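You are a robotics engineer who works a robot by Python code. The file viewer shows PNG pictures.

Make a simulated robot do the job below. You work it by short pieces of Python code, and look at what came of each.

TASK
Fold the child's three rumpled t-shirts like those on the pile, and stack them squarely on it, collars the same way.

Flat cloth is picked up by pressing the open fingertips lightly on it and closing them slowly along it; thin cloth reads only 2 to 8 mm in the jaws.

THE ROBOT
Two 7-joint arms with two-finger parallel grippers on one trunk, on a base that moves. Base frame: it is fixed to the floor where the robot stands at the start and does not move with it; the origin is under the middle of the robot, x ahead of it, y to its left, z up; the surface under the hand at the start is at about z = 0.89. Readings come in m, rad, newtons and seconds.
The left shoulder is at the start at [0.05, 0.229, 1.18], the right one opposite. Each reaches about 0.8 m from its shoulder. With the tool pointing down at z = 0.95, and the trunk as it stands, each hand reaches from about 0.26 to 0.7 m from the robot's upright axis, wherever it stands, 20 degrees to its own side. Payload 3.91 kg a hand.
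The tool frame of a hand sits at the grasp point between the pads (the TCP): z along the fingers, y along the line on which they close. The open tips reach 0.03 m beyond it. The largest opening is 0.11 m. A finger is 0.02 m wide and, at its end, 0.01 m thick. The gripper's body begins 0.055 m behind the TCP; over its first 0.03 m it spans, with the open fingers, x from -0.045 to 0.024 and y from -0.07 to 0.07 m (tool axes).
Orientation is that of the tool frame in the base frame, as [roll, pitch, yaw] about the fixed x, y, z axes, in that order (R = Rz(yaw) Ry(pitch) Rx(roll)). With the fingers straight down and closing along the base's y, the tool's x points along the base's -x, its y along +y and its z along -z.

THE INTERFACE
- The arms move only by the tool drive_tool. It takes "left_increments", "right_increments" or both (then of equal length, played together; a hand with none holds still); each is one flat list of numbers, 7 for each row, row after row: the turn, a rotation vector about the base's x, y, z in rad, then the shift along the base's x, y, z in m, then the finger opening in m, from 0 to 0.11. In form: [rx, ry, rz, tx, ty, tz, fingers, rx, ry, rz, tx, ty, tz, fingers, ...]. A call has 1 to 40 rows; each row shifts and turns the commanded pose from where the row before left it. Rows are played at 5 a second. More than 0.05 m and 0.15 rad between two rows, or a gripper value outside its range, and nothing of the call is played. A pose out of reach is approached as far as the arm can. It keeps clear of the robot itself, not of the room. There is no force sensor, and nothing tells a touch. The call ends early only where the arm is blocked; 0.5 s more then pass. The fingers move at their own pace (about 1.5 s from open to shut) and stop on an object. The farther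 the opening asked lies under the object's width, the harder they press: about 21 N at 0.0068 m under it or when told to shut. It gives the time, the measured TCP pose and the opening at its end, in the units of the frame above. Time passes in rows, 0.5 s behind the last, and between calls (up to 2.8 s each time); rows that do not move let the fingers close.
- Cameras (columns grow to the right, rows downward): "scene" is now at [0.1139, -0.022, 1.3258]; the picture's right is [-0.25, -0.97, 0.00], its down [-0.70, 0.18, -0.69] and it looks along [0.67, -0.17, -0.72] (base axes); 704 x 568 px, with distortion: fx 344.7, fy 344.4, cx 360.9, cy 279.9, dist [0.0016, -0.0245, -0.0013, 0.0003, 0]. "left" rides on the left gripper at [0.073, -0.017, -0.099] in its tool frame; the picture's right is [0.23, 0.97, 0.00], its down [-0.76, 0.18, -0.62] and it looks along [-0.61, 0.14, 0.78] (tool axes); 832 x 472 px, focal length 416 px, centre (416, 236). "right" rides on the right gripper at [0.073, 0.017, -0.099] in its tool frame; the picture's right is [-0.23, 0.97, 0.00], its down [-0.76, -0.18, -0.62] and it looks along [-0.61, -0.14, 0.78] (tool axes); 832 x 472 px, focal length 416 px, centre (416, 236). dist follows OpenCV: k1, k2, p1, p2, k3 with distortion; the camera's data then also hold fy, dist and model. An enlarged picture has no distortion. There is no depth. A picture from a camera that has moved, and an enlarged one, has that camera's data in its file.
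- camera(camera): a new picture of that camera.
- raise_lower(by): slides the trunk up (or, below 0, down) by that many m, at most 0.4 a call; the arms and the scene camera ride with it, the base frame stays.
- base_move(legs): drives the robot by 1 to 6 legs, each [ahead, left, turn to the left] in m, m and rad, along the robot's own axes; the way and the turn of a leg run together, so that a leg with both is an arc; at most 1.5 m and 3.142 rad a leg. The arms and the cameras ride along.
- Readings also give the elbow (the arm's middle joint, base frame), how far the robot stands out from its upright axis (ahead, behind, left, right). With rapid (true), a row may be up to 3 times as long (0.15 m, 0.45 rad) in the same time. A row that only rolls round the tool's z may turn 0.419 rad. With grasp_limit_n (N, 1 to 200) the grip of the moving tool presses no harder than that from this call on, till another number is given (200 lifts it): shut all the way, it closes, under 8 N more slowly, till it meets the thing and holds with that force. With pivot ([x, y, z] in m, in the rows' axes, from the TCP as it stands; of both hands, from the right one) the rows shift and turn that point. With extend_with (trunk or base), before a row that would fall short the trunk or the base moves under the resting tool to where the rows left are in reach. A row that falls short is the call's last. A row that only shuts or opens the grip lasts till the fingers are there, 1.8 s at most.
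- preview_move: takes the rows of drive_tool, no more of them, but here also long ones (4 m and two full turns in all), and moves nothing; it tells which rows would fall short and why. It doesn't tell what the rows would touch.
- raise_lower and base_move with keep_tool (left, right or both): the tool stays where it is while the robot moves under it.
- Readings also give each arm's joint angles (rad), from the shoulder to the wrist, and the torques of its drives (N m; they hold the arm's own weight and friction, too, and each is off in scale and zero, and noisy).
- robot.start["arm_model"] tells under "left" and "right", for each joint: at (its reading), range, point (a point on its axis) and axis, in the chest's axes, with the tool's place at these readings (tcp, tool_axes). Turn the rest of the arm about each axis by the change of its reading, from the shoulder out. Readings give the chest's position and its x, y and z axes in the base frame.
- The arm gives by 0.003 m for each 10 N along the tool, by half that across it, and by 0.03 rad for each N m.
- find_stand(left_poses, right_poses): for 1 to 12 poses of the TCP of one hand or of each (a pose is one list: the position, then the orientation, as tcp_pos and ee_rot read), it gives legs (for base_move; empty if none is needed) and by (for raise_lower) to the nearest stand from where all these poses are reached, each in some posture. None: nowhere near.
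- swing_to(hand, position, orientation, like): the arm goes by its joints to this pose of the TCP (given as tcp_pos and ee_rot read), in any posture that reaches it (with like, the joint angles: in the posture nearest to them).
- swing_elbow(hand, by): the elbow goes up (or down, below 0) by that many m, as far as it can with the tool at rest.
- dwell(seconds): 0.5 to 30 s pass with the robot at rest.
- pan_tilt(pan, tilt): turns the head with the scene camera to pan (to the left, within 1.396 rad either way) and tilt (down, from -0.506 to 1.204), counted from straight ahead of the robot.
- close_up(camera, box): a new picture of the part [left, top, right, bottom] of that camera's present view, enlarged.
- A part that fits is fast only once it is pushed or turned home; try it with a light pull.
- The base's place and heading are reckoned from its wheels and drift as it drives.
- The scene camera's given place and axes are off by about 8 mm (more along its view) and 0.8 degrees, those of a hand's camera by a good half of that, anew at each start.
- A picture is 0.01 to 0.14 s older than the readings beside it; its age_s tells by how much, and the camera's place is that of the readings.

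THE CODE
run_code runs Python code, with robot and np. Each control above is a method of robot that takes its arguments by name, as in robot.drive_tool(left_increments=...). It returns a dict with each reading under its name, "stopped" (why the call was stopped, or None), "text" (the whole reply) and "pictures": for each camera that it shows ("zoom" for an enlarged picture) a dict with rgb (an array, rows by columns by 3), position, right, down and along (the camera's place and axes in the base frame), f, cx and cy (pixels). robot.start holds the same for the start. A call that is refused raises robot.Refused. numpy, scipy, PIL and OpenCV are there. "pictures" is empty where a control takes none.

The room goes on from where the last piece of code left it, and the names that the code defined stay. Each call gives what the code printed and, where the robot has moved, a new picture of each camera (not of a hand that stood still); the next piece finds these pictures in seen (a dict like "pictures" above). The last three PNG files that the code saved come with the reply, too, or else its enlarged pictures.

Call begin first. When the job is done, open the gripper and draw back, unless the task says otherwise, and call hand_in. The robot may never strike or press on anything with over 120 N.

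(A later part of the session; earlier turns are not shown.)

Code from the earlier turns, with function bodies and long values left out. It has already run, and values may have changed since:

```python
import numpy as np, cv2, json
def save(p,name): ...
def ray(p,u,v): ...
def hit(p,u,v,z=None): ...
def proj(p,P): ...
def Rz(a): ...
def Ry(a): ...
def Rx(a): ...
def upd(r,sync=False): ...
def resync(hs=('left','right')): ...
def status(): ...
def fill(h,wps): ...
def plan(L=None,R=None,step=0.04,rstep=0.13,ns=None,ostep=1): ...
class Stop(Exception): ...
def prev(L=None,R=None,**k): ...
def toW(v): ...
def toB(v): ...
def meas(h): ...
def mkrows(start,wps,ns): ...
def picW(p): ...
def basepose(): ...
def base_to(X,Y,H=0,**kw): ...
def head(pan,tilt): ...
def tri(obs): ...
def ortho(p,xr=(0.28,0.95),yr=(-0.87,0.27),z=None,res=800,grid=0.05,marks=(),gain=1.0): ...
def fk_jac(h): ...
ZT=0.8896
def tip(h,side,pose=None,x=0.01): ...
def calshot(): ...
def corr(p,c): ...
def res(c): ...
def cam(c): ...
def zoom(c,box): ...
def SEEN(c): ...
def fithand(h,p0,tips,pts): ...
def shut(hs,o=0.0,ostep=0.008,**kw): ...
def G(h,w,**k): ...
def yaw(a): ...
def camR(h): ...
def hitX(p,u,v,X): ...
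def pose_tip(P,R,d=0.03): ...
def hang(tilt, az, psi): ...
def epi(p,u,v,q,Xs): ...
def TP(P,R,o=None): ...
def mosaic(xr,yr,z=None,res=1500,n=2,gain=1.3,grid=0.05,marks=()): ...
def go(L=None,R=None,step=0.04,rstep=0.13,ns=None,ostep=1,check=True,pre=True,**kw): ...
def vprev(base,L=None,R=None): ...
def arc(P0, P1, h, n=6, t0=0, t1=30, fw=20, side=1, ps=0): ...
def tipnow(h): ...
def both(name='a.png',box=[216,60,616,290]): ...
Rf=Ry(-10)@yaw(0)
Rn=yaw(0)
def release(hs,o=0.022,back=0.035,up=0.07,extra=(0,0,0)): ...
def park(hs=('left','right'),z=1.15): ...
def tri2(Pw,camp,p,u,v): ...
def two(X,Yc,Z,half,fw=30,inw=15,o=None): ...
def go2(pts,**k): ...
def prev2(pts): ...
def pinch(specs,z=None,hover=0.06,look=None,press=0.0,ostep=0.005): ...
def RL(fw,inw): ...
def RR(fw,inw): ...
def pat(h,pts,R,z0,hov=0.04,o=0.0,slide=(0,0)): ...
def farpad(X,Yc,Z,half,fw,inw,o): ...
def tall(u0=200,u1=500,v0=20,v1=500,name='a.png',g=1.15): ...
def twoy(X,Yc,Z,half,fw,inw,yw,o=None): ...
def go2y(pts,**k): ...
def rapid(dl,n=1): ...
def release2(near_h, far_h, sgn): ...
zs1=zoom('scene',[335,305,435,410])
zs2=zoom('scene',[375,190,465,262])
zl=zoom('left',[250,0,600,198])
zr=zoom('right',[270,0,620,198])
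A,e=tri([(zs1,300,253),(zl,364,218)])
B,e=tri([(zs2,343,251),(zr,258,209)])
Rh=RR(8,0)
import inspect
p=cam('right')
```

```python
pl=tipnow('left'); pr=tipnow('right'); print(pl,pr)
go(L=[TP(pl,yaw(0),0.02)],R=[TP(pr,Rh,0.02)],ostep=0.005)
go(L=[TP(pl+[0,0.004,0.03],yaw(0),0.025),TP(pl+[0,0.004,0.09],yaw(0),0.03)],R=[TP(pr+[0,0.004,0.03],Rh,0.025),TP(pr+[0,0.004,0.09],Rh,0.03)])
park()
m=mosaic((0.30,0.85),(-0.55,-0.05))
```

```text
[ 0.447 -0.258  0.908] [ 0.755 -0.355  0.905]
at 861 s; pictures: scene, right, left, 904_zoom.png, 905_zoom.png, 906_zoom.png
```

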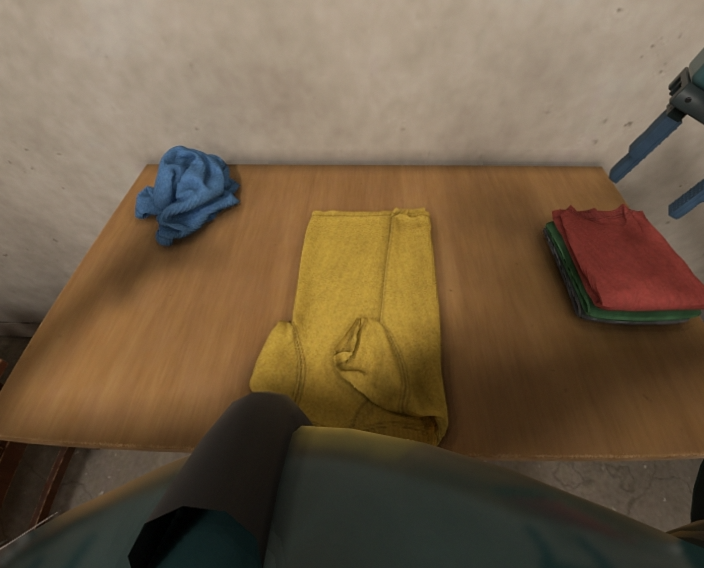

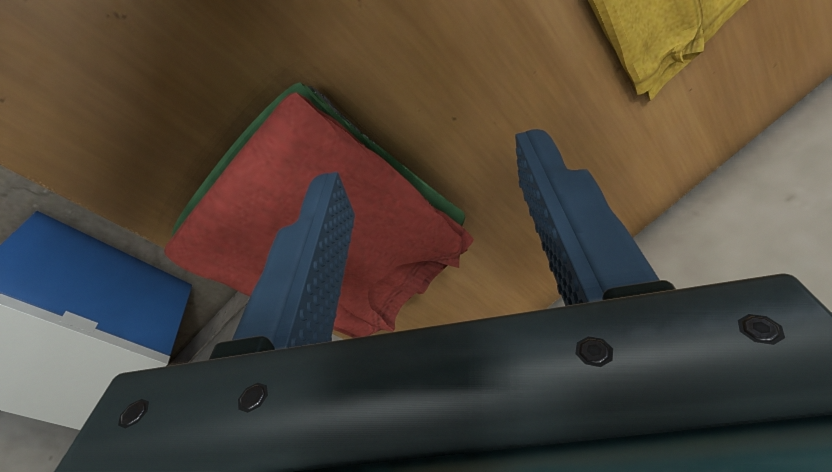

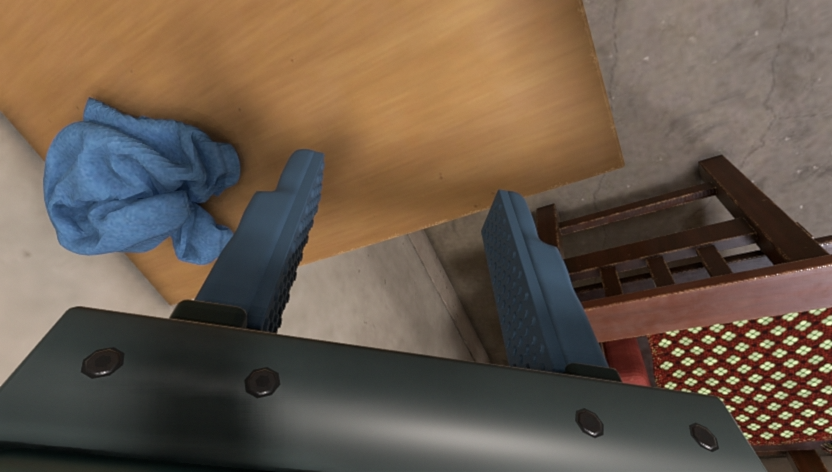

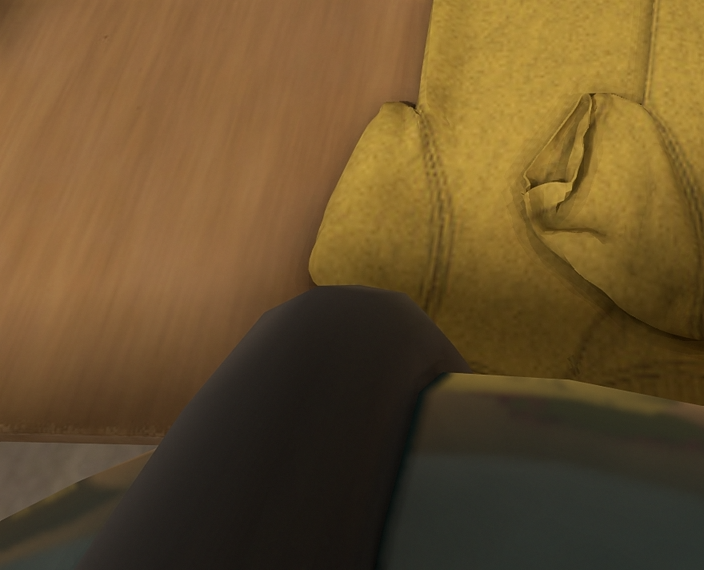

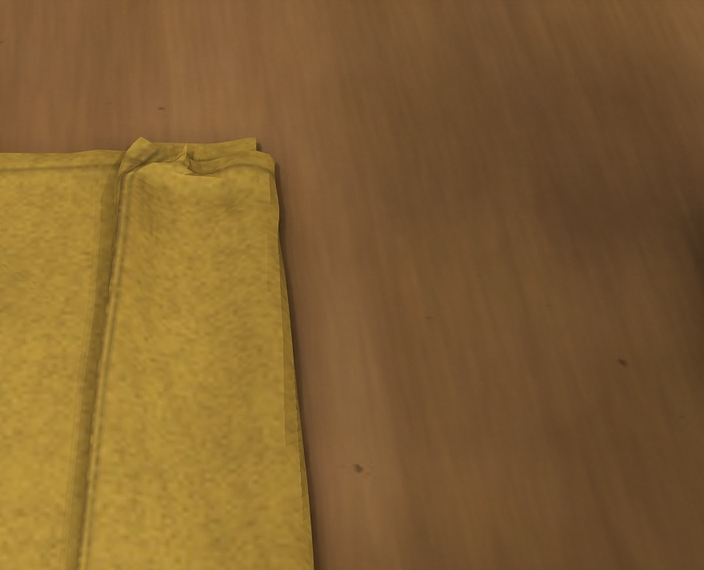

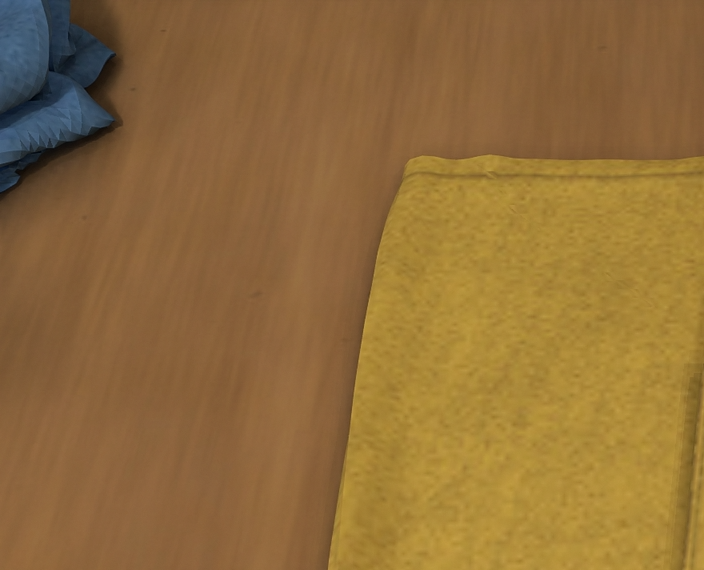

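```python
print(type(m), getattr(m,'shape',None))
save(m,'m.png')
```

```text
<class 'numpy.ndarray'> (825, 750, 3)
at 861 s; pictures: m.png
```

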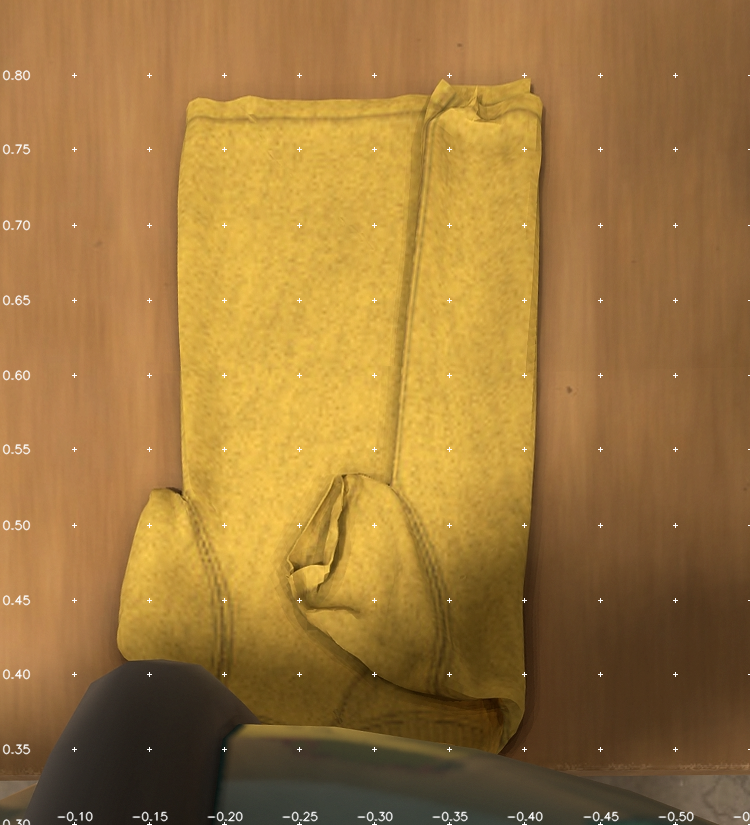

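```python
G('left',[TP([0.40,-0.24,1.08],yaw(0),0.11)])
p=cam('left'); save(p['rgb'],'l.png')
save(ortho([p],(0.30,0.62),(-0.48,-0.05),res=2000,gain=1.4),'m.png')
```

```text
at 863 s; pictures: scene, left, l.png, m.png
```

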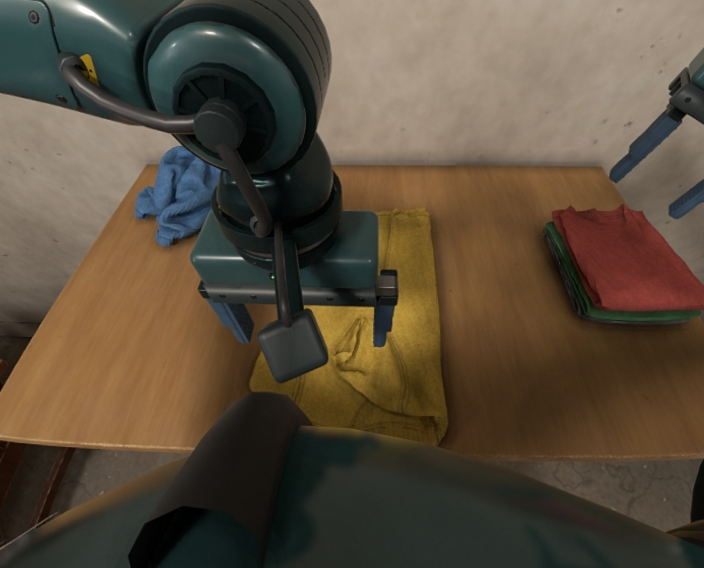

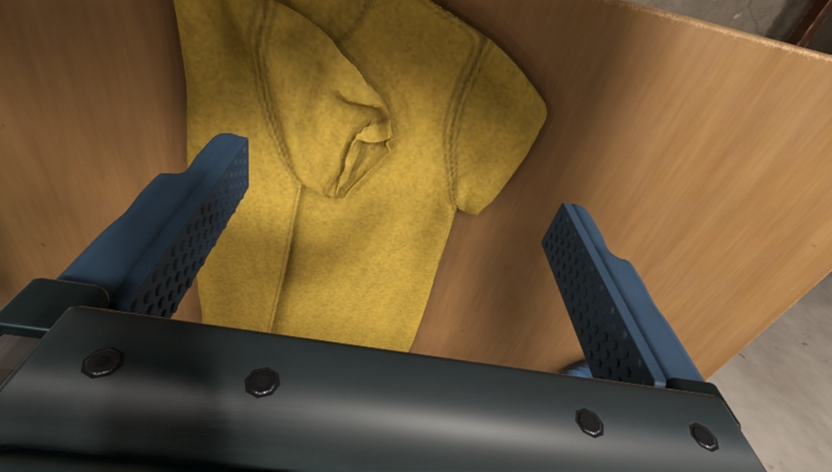

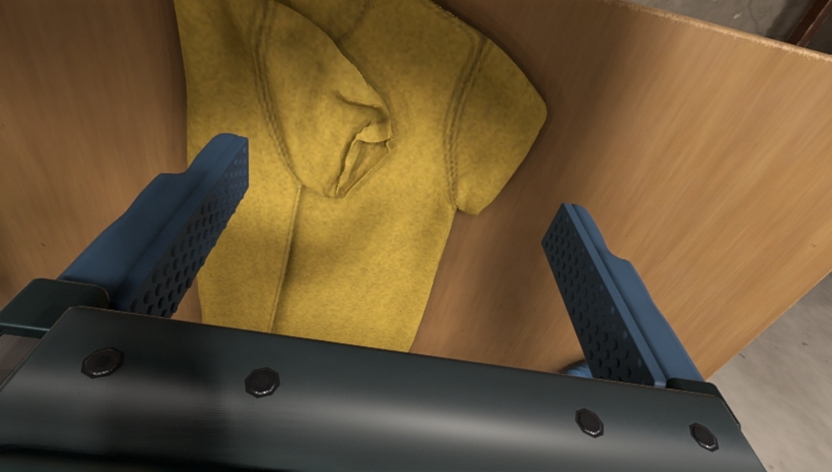

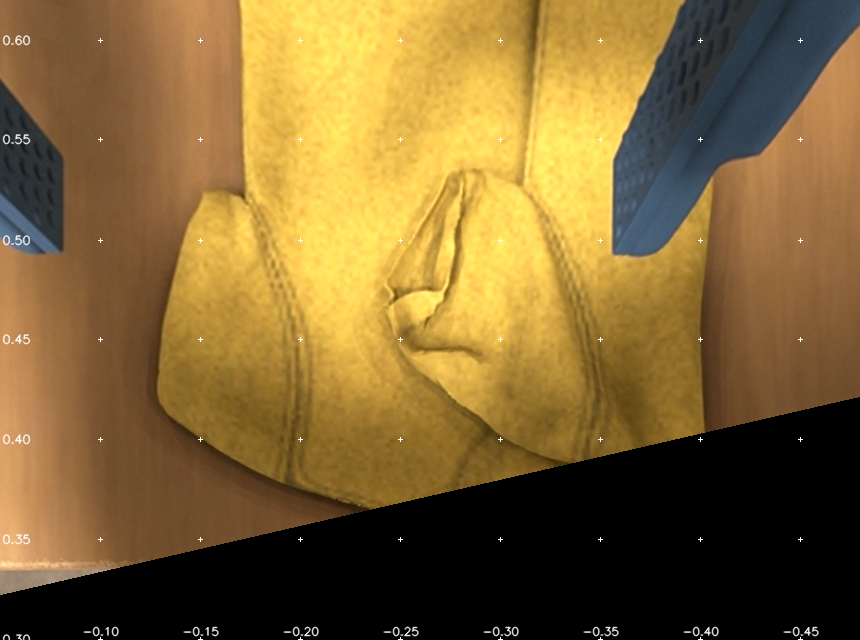

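```python
pat('left',[(0.465,-0.262),(0.50,-0.274)],yaw(0),ZT+0.010,slide=(0,0.006))
near=arc([0.445,-0.147,0.893],[0.447,-0.325,0.917],0.08,n=8,fw=0,t1=18,side=1)
far=arc([0.762,-0.19,0.893],[0.762,-0.294,0.907],0.05,n=8,fw=10,t1=33,side=1)
G('left',[TP([0.445,-0.13,0.96],Rn,0.04)])
print(prev(L=near,R=[TP([0.762,-0.19,1.0],Rf)]+far[1:]))
pinch({'left':((0.445,-0.150),(0,1),Rn,0.04),'right':((0.762,-0.193),(0,1),Rf,0.04)},look=lambda:both('a.png'))
both('b.png')
```

```text
every row is in reach
PREVIEW right hand would fall short: row 2, 3 (row 2: joint 3 at its end (1 is at the shoulder); short by 0.016 m and 0.0 rad; the last pose is in reach with the trunk moved by -0.1 m; with extend_with the robot looks for a place from which the rows are in reach)
Traceback (most recent call last):
  File "code129", line 6, in <module>
    pinch({'left':((0.445,-0.150),(0,1),Rn,0.04),'right':((0.762,-0.193),(0,1),Rf,0.04)},look=lambda:both('a.png'))
    ~~~~~^^^^^^^^^^^^^^^^^^^^^^^^^^^^^^^^^^^^^^^^^^^^^^^^^^^^^^^^^^^^^^^^^^^^^^^^^^^^^^^^^^^^^^^^^^^^^^^^^^^^^^^^^^
  File "code62", line 10, in pinch
    go(L=B.get('left'),R=B.get('right'),step=[0.02,0.005])
    ~~^^^^^^^^^^^^^^^^^^^^^^^^^^^^^^^^^^^^^^^^^^^^^^^^^^^^
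  File "code38", line 12, in go
    raise Stop('preview')
Stop: preview
at 874 s; pictures: scene, right, left
```

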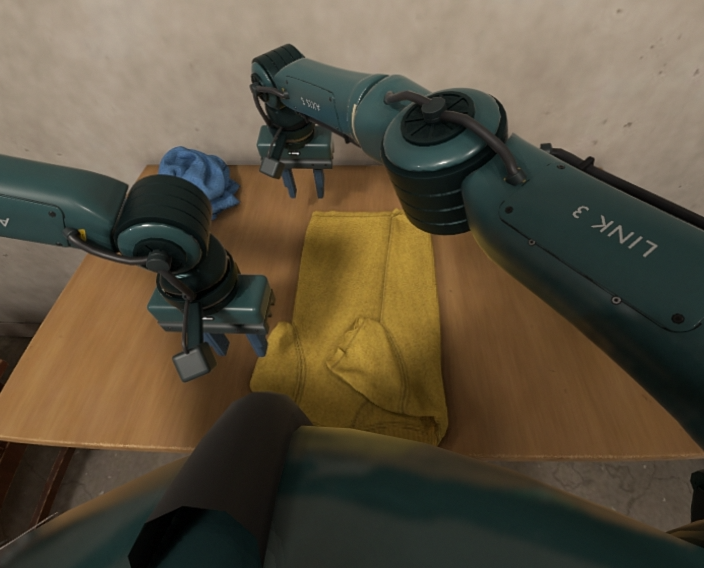

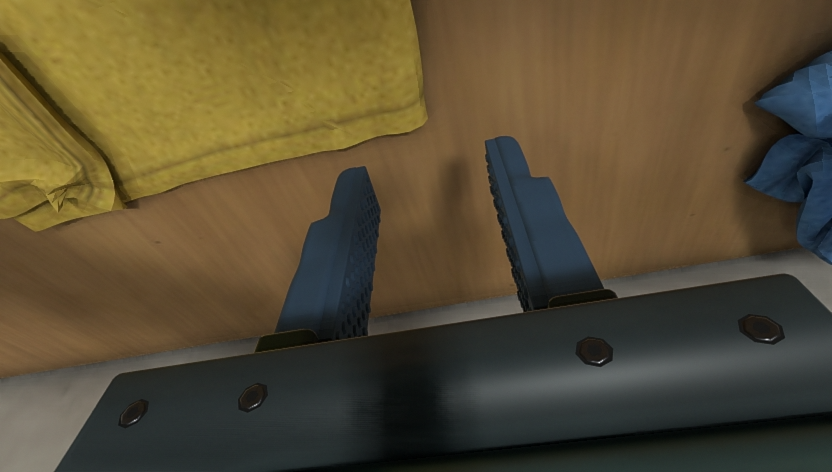

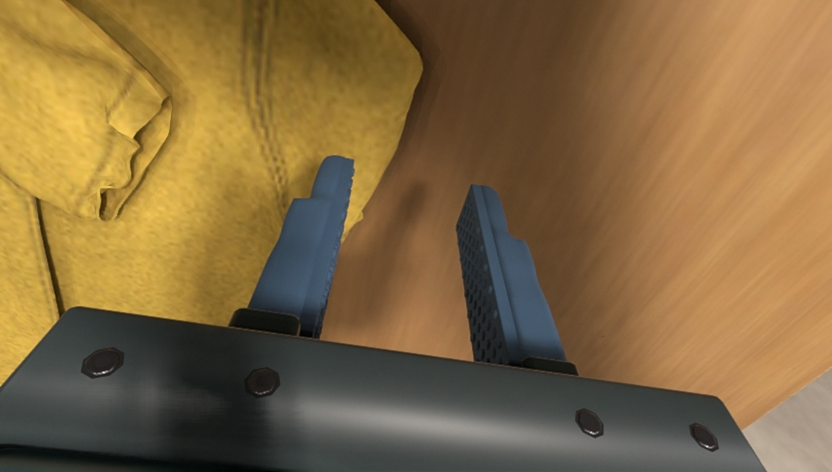

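```python
status()
print(robot.start['arm_model']['right'] if False else [j['range'] for j in robot.start['arm_model']['right']['joints']] if 'joints' in robot.start['arm_model']['right'] else robot.start['arm_model']['right'])
r=upd(robot.swing_elbow(hand='right',by=-0.06),False); print(r['stopped']); status()
print(prev(L=[TP([0.445,-0.13,0.89],Rn)]+near[1:],R=[TP([0.762,-0.173,0.892],Rf)]+far[1:]))
```

```text
left p [ 0.4437 -0.1326  0.9806] err [-0.0013 -0.0026  0.0005] rerr 0.004 open 0.0399 q [ 1.87  0.53 -2.11  2.15 -1.56  1.12 -1.78] elb [0.38 0.09 1.3 ]
right p [ 0.755  -0.1757  0.9827] err [-0.0017 -0.0027  0.0013] rerr 0.002 open 0.0399 q [ 1.5  -0.3  -1.97  0.22 -1.32  1.3  -2.43] elb [ 0.44 -0.4   1.2 ]
t 873.5 base [0.0977, -0.311, 0.083] chest [0.094, -0.3085, 1.2302]
{'at': [1.75126, 0.75259, -1.16099, 1.93121, -1.23255, 2.00992, -1.85878], 'range': [[-1.15192, 2.96706], [-0.40143, 2.56563], [-2.56563, 2.56563], [0.03491, 2.51327], [-2.86234, 2.86234], [-2.00713, 2.00713], [-3.00197, 3.00197]], 'point': [[0.05, -0.1646, 0.0], [0.05, -0.229, 0.0], [0.1168, -0.2926, 0.0122], [0.2835, -0.4275, 0.0507], [0.3255, -0.3523, 0.0976], [0.3779, -0.1753, 0.1845], [0.3779, -0.1753, 0.1295]], 'axis': [[0.0, -1.0, 0.0], [0.1795, 0.0, -0.9838], [0.7181, -0.6835, 0.131], [-0.4325, -0.2908, 0.8534], [0.2569, 0.8675, 0.4259], [-0.9588, 0.2841, -0.0002], [0.0004, 0.0006, -1.0]], 'slides': [False, False, False, False, False, False, False], 'tcp': [0.378, -0.1752, -0.0055], 'tool_axes': [[-1.0, 0.0, -0.0004], [0.0, 1.0, 0.0006], [0.0004, 0.0006, -1.0]]}
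None
left p [ 0.4438 -0.1327  0.9806] err [-0.0012 -0.0027  0.0005] rerr 0.004 open 0.0399 q [ 1.87  0.53 -2.11  2.15 -1.56  1.12 -1.78] elb [0.38 0.09 1.3 ]
right p [ 0.7554 -0.1761  0.9826] err [-0.0014 -0.0031  0.0012] rerr 0.004 open 0.0399 q [ 1.5  -0.31 -1.97  0.2  -1.32  1.3  -2.44] elb [ 0.44 -0.4   1.2 ]
t 874.6 base [0.0977, -0.311, 0.083] chest [0.094, -0.3087, 1.2302]
right hand would fall short: row 1 (row 1: the arm is stretched; short by 0.05 m and 0.0 rad; another posture of the arm reaches the last pose; with extend_with the robot looks for a place from which the rows are in reach)
at 875 s; pictures: scene
```

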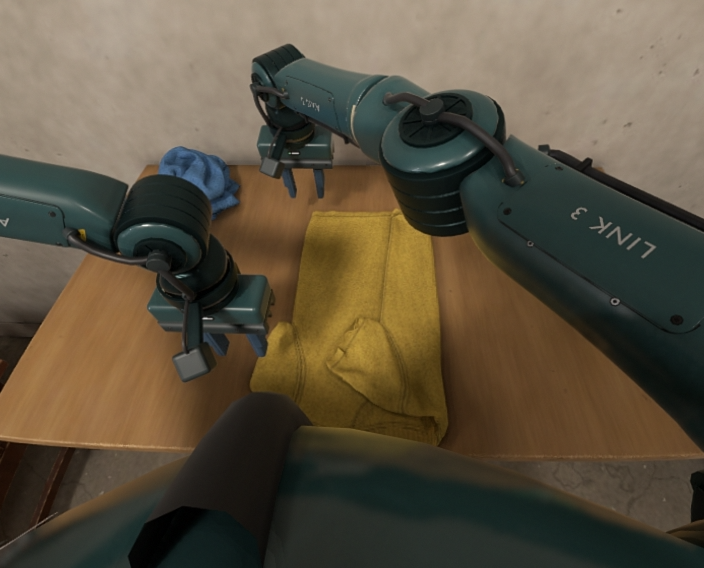

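```python
print([l for l in r['text'].split('\n')])
Rf2=Ry(-18)@yaw(0)
near=arc([0.445,-0.147,0.893],[0.447,-0.325,0.917],0.08,n=8,fw=0,t1=18,side=1)
far=arc([0.762,-0.19,0.894],[0.762,-0.294,0.908],0.05,n=8,fw=18,t1=33,side=1)
G('right',[TP([0.74,-0.20,0.98],Rf2,0.04)])
for b in [(0.13,-0.27,10.5,1.23),(0.13,-0.27,10.5,1.21),(0.135,-0.26,10.5,1.21)]:
    print(b,vprev(b,L=[TP([0.445,-0.13,0.89],Rn)]+near[1:],R=[TP([0.762,-0.173,0.892],Rf2)]+far[1:]))
```

```text
['t: 874.6', 'left_tcp_pos: [0.4282, -0.1766, 0.9806]', 'left_ee_rot: [3.138, 0.002, 3.042]', 'left_opening: 0.0399', 'left_joint angles: [1.871, 0.532, -2.108, 2.15, -1.557, 1.119, -1.78]', 'left_joint torques: [13.05, -0.48, 7.27, 0.35, -0.03, 0.14, -0.12]', 'left_elbow: [0.3779, 0.089, 1.302]', 'right_tcp_pos: [0.7339, -0.251, 0.9826]', 'right_ee_rot: [3.138, 0.175, 3.042]', 'right_opening: 0.0399', 'right_joint angles: [1.503, -0.311, -1.974, 0.202, -1.319, 1.297, -2.435]', 'right_joint torques: [17.36, -1.26, 1.91, -1.46, -0.12, -0.19, 0.11]', 'right_elbow: [0.4399, -0.397, 1.203]', 'right hand out of reach, approached as far as the arm can: row 1', 'trunk travel left (down, up): [-0.451, 0.052]', 'robot x, y, heading: [0.0977, -0.311, 0.083]', 'stands out: [0.678, 0.295, 0.44, 0.295]', 'chest position: [0.094, -0.3087, 1.2302]', 'chest axes: [[0.9965, 0.0832, 0.0], [-0.0832, 0.9965, 0.0], [0.0, 0.0, 1.0]]', 'head pan, tilt: [-0.169, 0.918]']
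(0.13, -0.27, 10.5, 1.23) every row is in reach
(0.13, -0.27, 10.5, 1.21) every row is in reach
(0.135, -0.26, 10.5, 1.21) every row is in reach
at 876 s; pictures: scene, right
```

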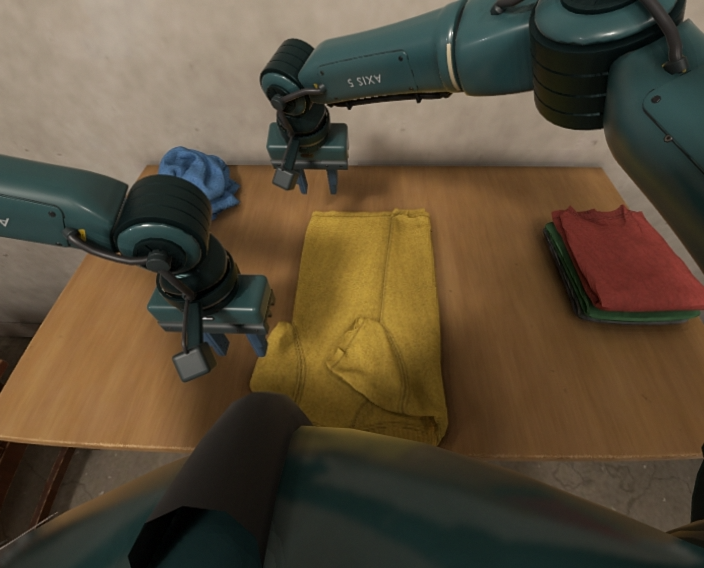

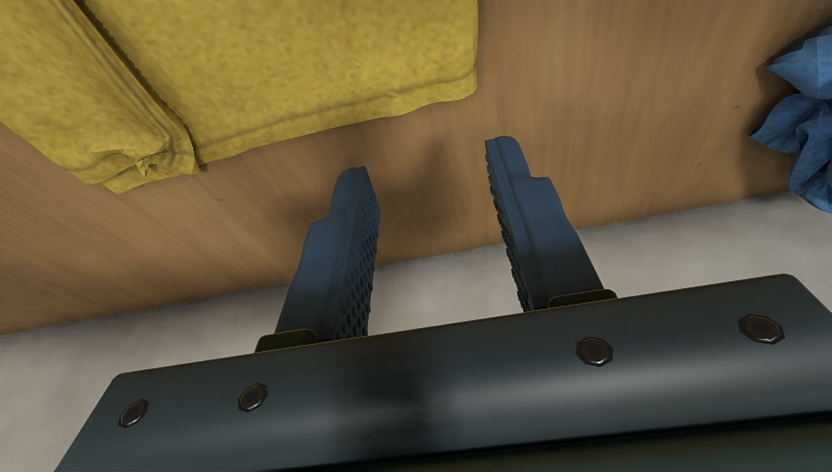

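```python
base_to(0.13,-0.27,10.5,keep_tool='both')
p=cam('left'); save(ortho([p],(0.36,0.58),(-0.36,-0.08),z=ZT+0.006,res=3000,gain=1.3,grid=0.02),'m.png')
p=cam('right'); save(ortho([p],(0.66,0.84),(-0.44,-0.12),z=ZT+0.004,res=2500,gain=1.3,grid=0.02),'m2.png')
```

```text
base [ 0.1267 -0.2686 10.4583] None
at 877 s; pictures: scene, m.png, m2.png
```

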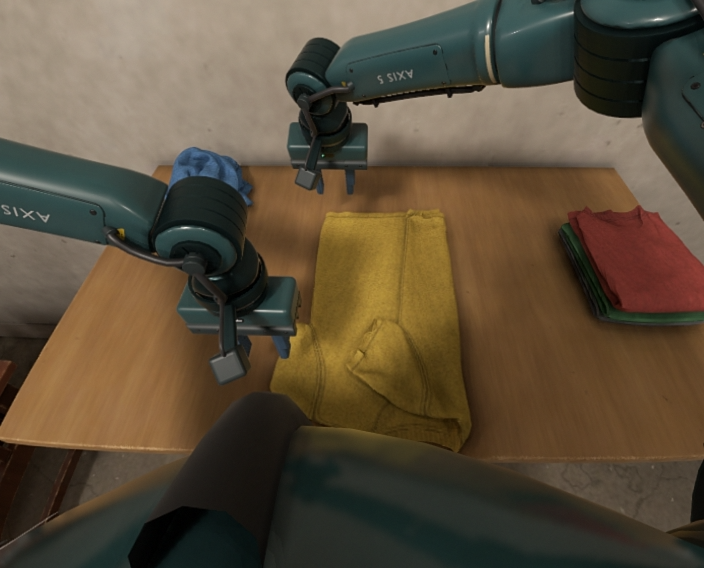

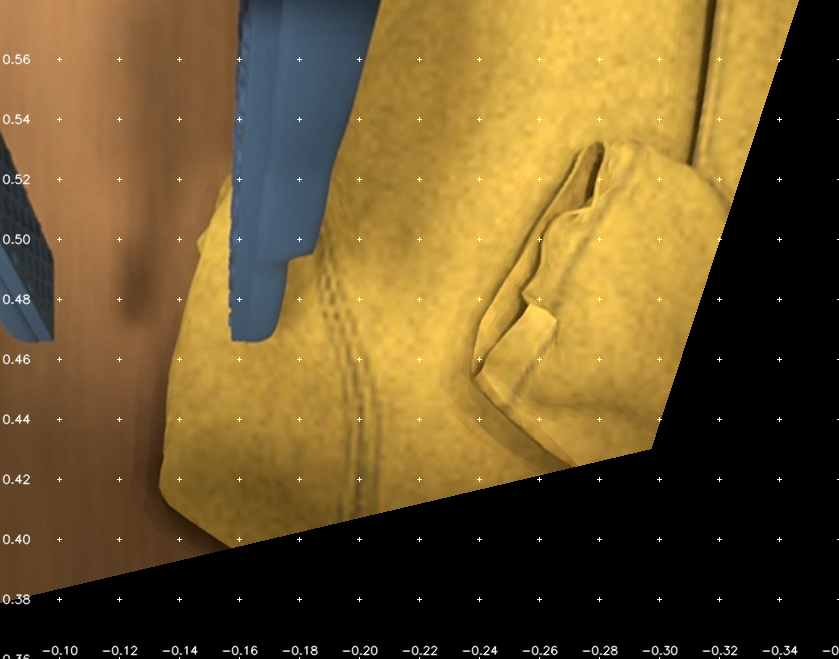

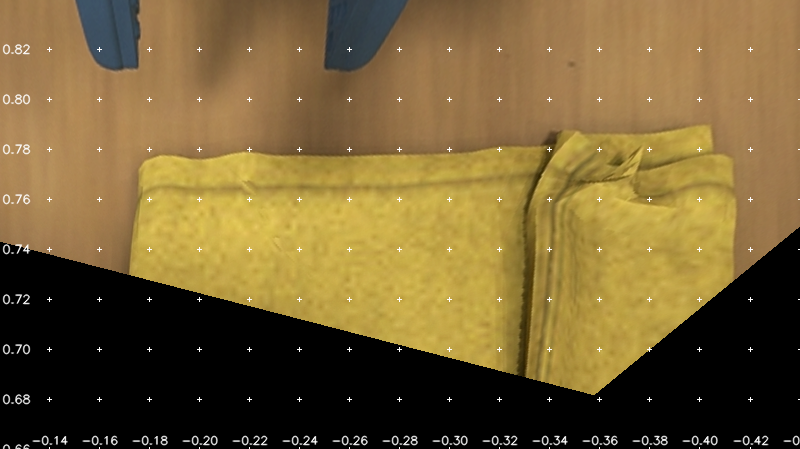

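```python
pinch({'left':((0.445,-0.154),(0,1),Rn,0.04),'right':((0.757,-0.196),(0,1),Rf2,0.04)},look=lambda:both('a.png'))
both('b.png')
```

```text
pinch {'left': (0.0027, array([0.0009, 0.0007, 0.0036])), 'right': (0.0027, array([0.0002, 0.0005, 0.0016]))}
at 882 s; pictures: scene, right, left, a.png, b.png
```

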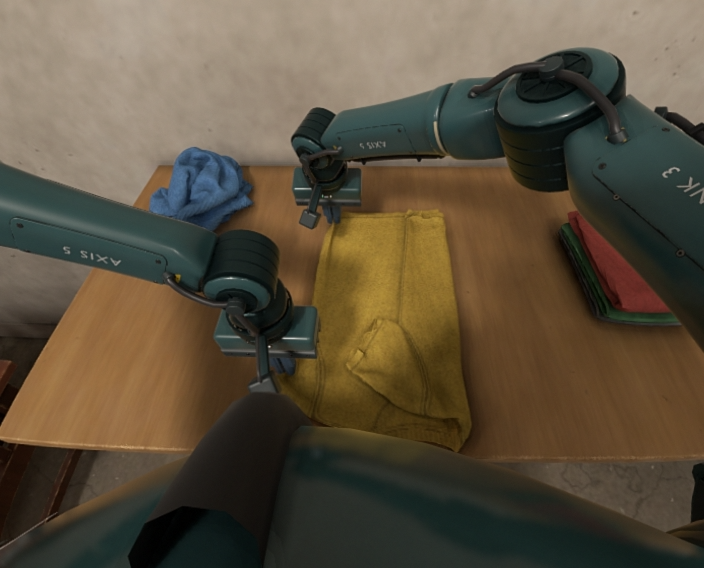

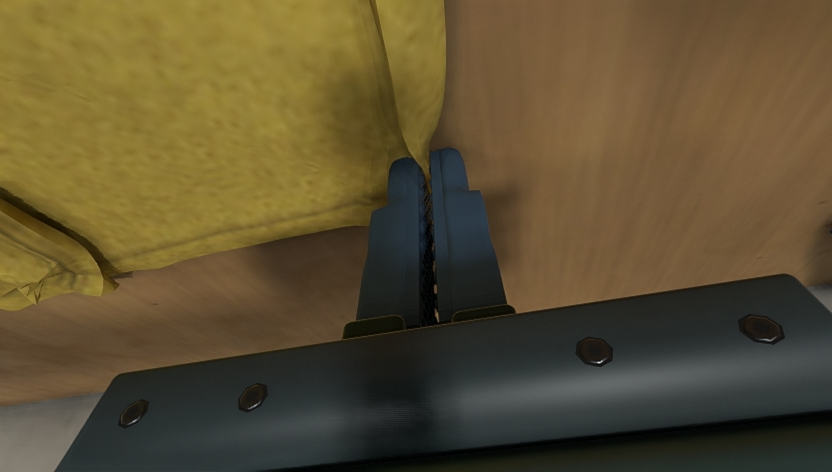

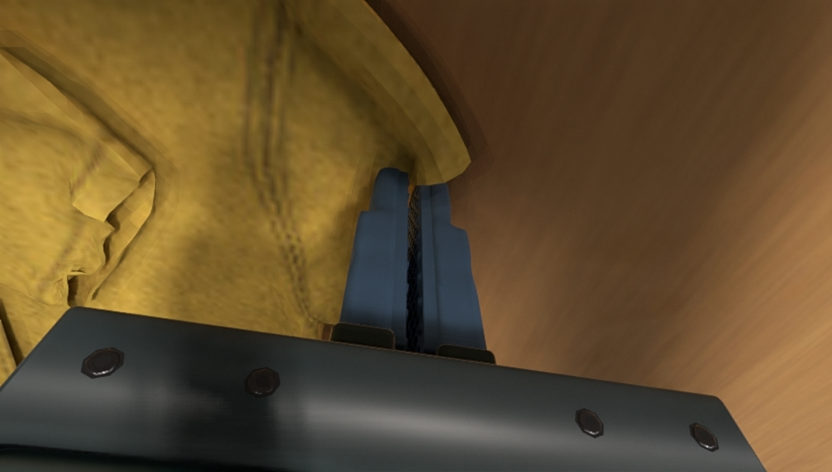

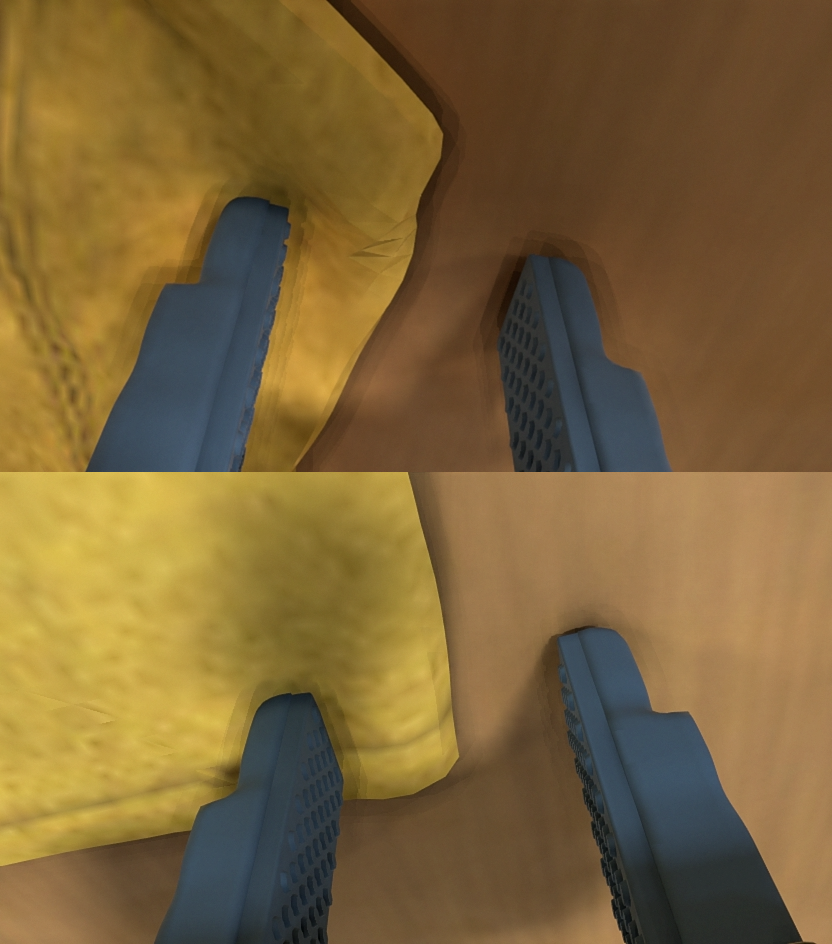

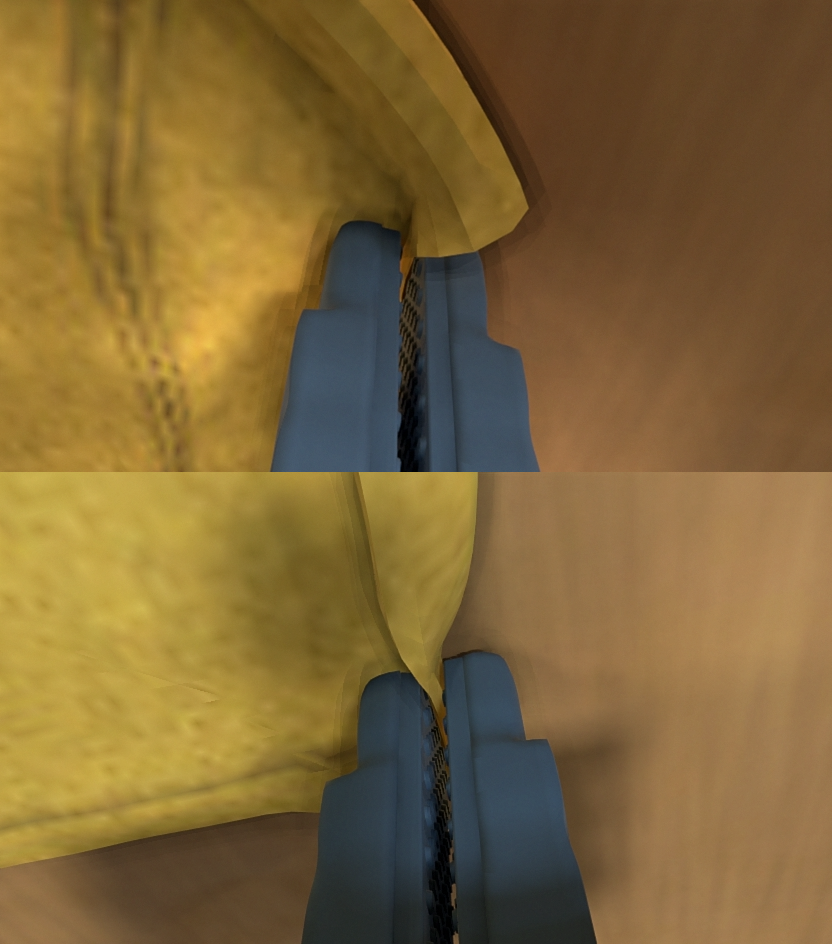

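```python
near=arc([0.445,-0.151,0.893],[0.447,-0.315,0.919],0.072,n=8,fw=0,t1=18,side=1)
far=arc([0.757,-0.193,0.894],[0.757,-0.296,0.908],0.047,n=8,fw=18,t1=33,side=1)
print(prev(L=near[1:],R=far[1:]))
go(L=near[1:5],R=far[1:5],ns=[2]*4)
save(cam('scene')['rgb'],'a.png')
go(L=near[5:],R=far[5:],ns=[2]*4)
status()
```

```text
every row is in reach
left p [ 0.4458 -0.3242  0.9477] err [-0.0012  0.0001  0.0002] rerr 0.004 open 0.0023 q [ 1.65 -0.35 -1.94  1.48 -1.45  1.5  -1.54] elb [ 0.42 -0.14  1.24]
right p [ 0.7469 -0.3101  0.9347] err [-0.0008  0.0014  0.0028] rerr 0.003 open 0.0024 q [ 1.51  0.66 -1.94  1.37 -1.36  0.52 -2.27] elb [ 0.43 -0.66  1.2 ]
t 887.1 base [0.0991, -0.2799, 0.082] chest [0.0989, -0.2803, 1.2247]
at 887 s; pictures: scene, right, left, a.png
```

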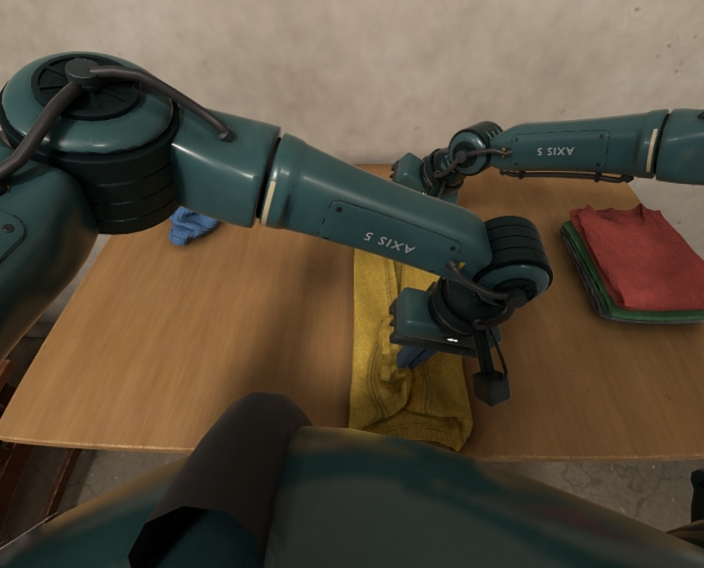

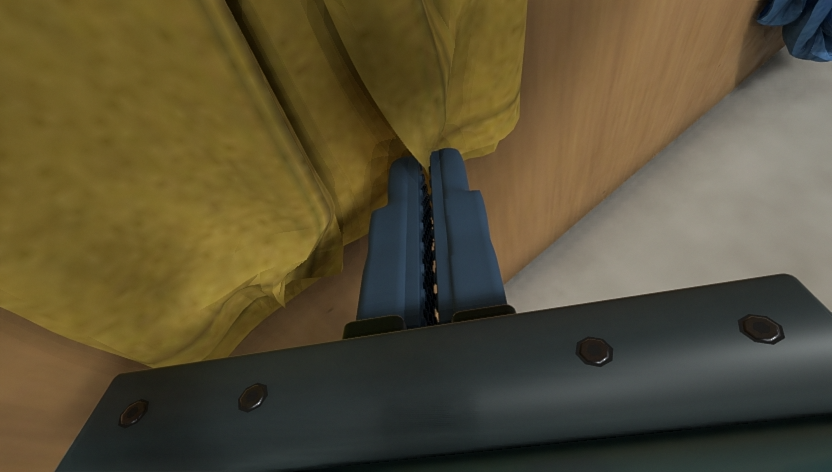

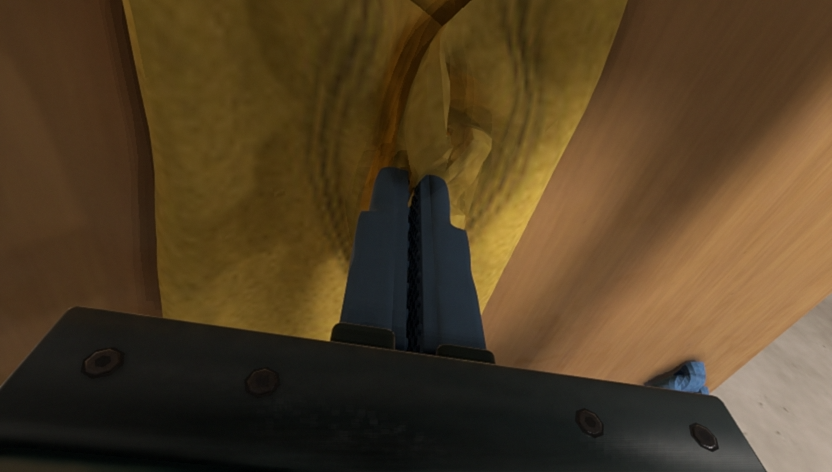

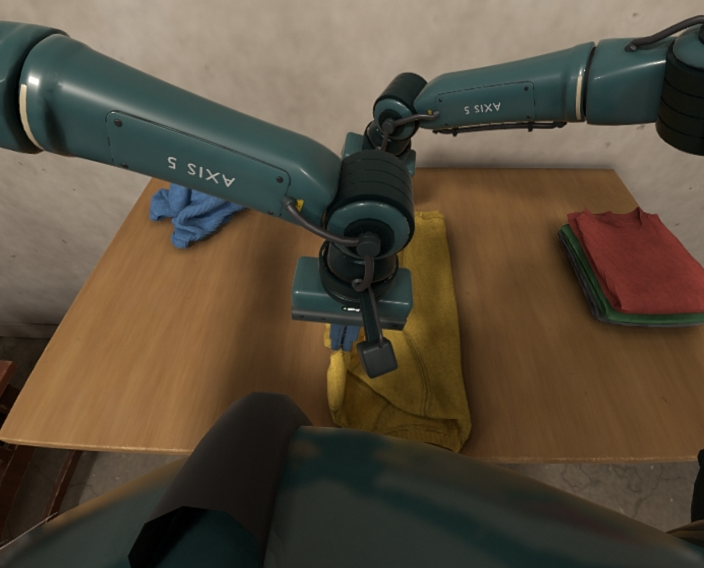

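```python
s=cam('scene')
for uv in [(350,425),(352,350),(354,260)]: print(hit(s,*uv,ZT+0.008))
release2('left','right',-1)
go(L=[TP([0.45,-0.2,1.05],Rn)],R=[TP([0.66,-0.42,1.08],Rf)])
park()
base_to(0.06,-0.32,0); head(0,0.95)
save(mosaic((0.30,0.85),(-0.52,-0.12),z=ZT+0.008),'m.png')
```

```text
[ 0.3686 -0.244   0.8976]
[ 0.4726 -0.2416  0.8976]
[ 0.6451 -0.2369  0.8976]
base [ 0.06   -0.3191  0.2596] None
at 900 s; pictures: scene, right, left, m.png
```

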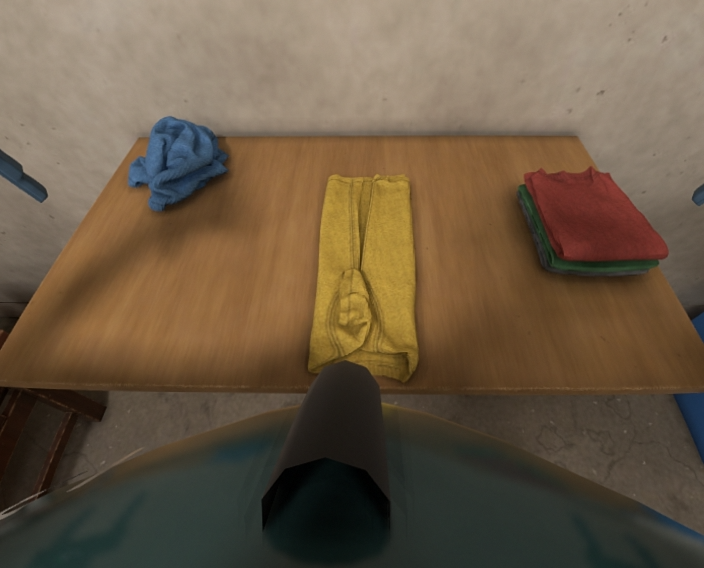

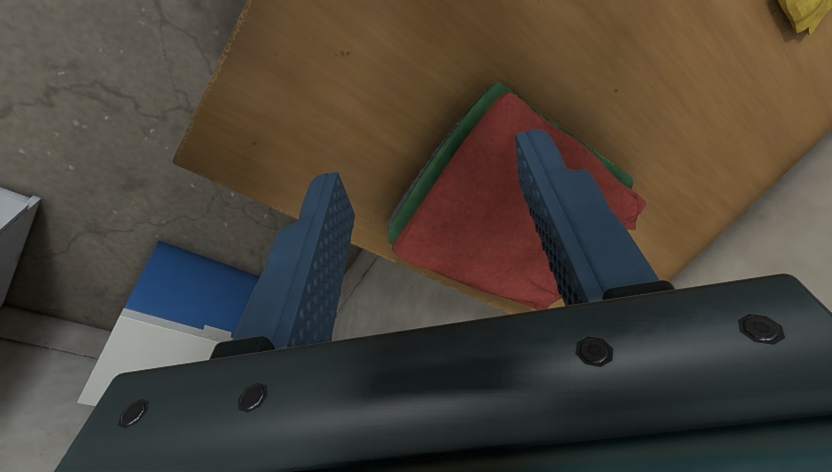

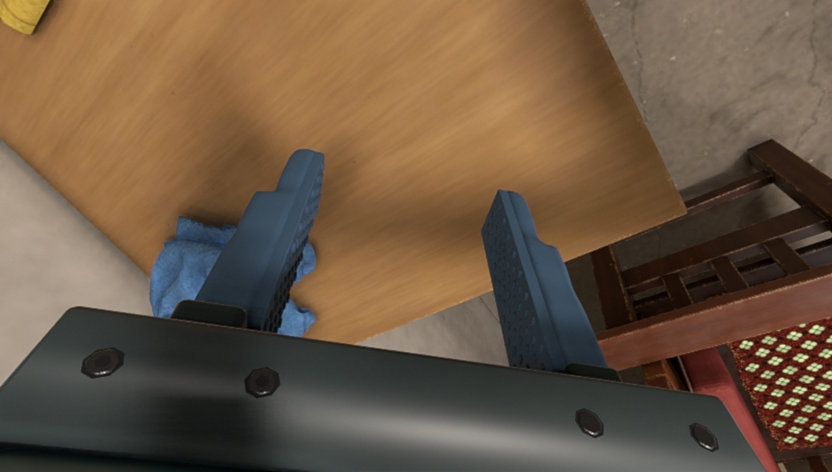

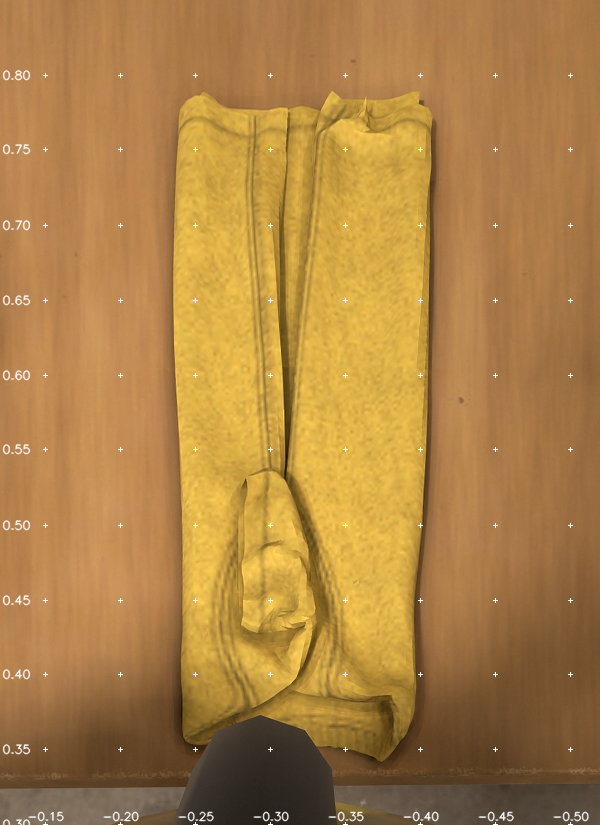

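```python
G('left',[TP([0.42,-0.14,0.99],RL(0,55),0.11)])
p=cam('left'); 
z1=zoom('scene',[300,250,430,390]); save(np.clip(z1['rgb']*1.3,0,255).astype(np.uint8),'a.png')
```

```text
at 903 s; pictures: scene, left, a.png
```

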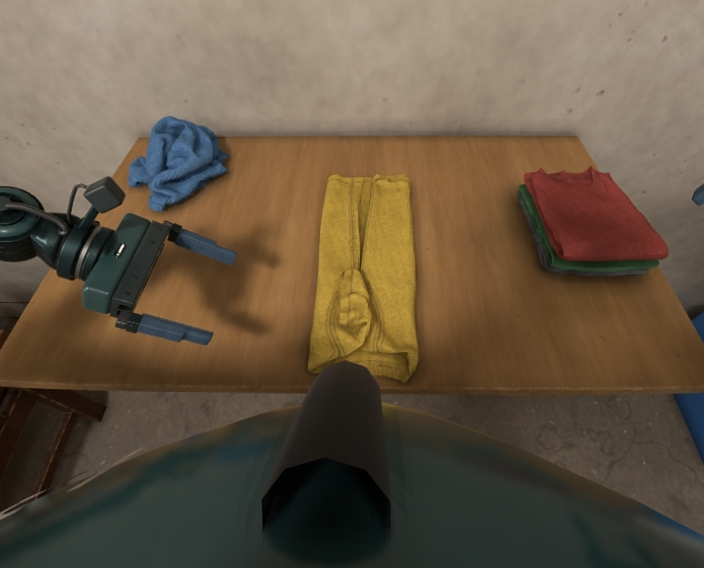

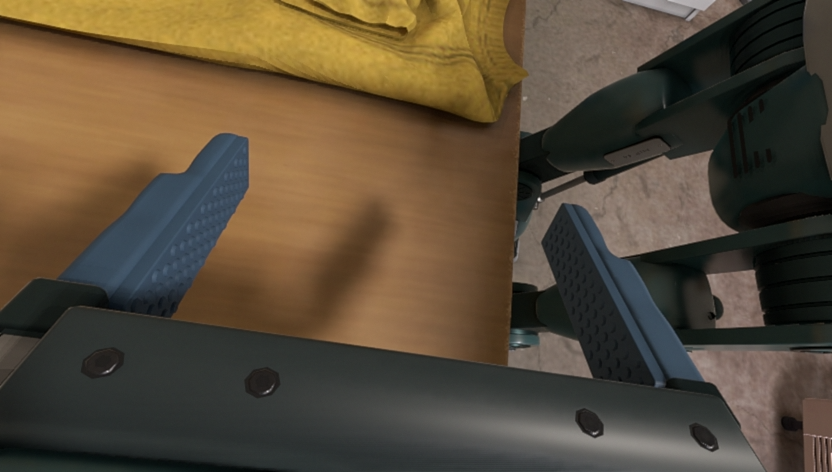

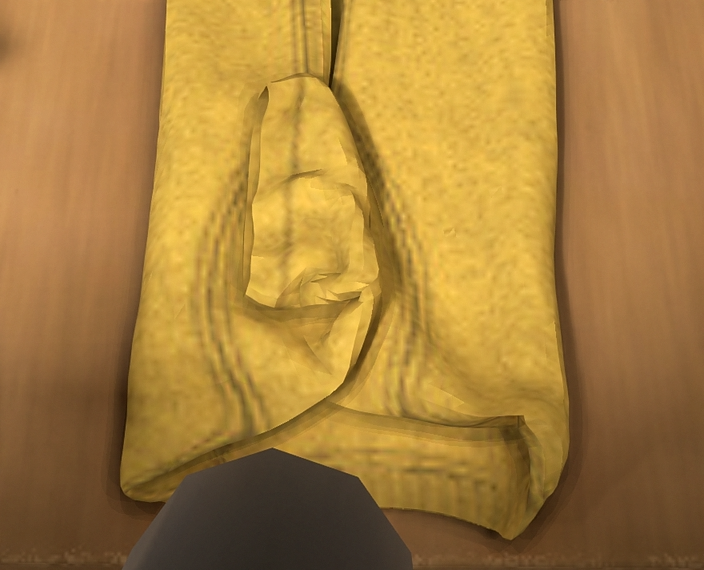

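```python
G('left',[TP([0.44,-0.19,0.97],RL(0,62),0.11)])
p=zoom('left',[150,0,550,227]); save(np.clip(p['rgb']*1.3,0,255).astype(np.uint8),'b.png')
```

```text
at 904 s; pictures: scene, left, b.png
```

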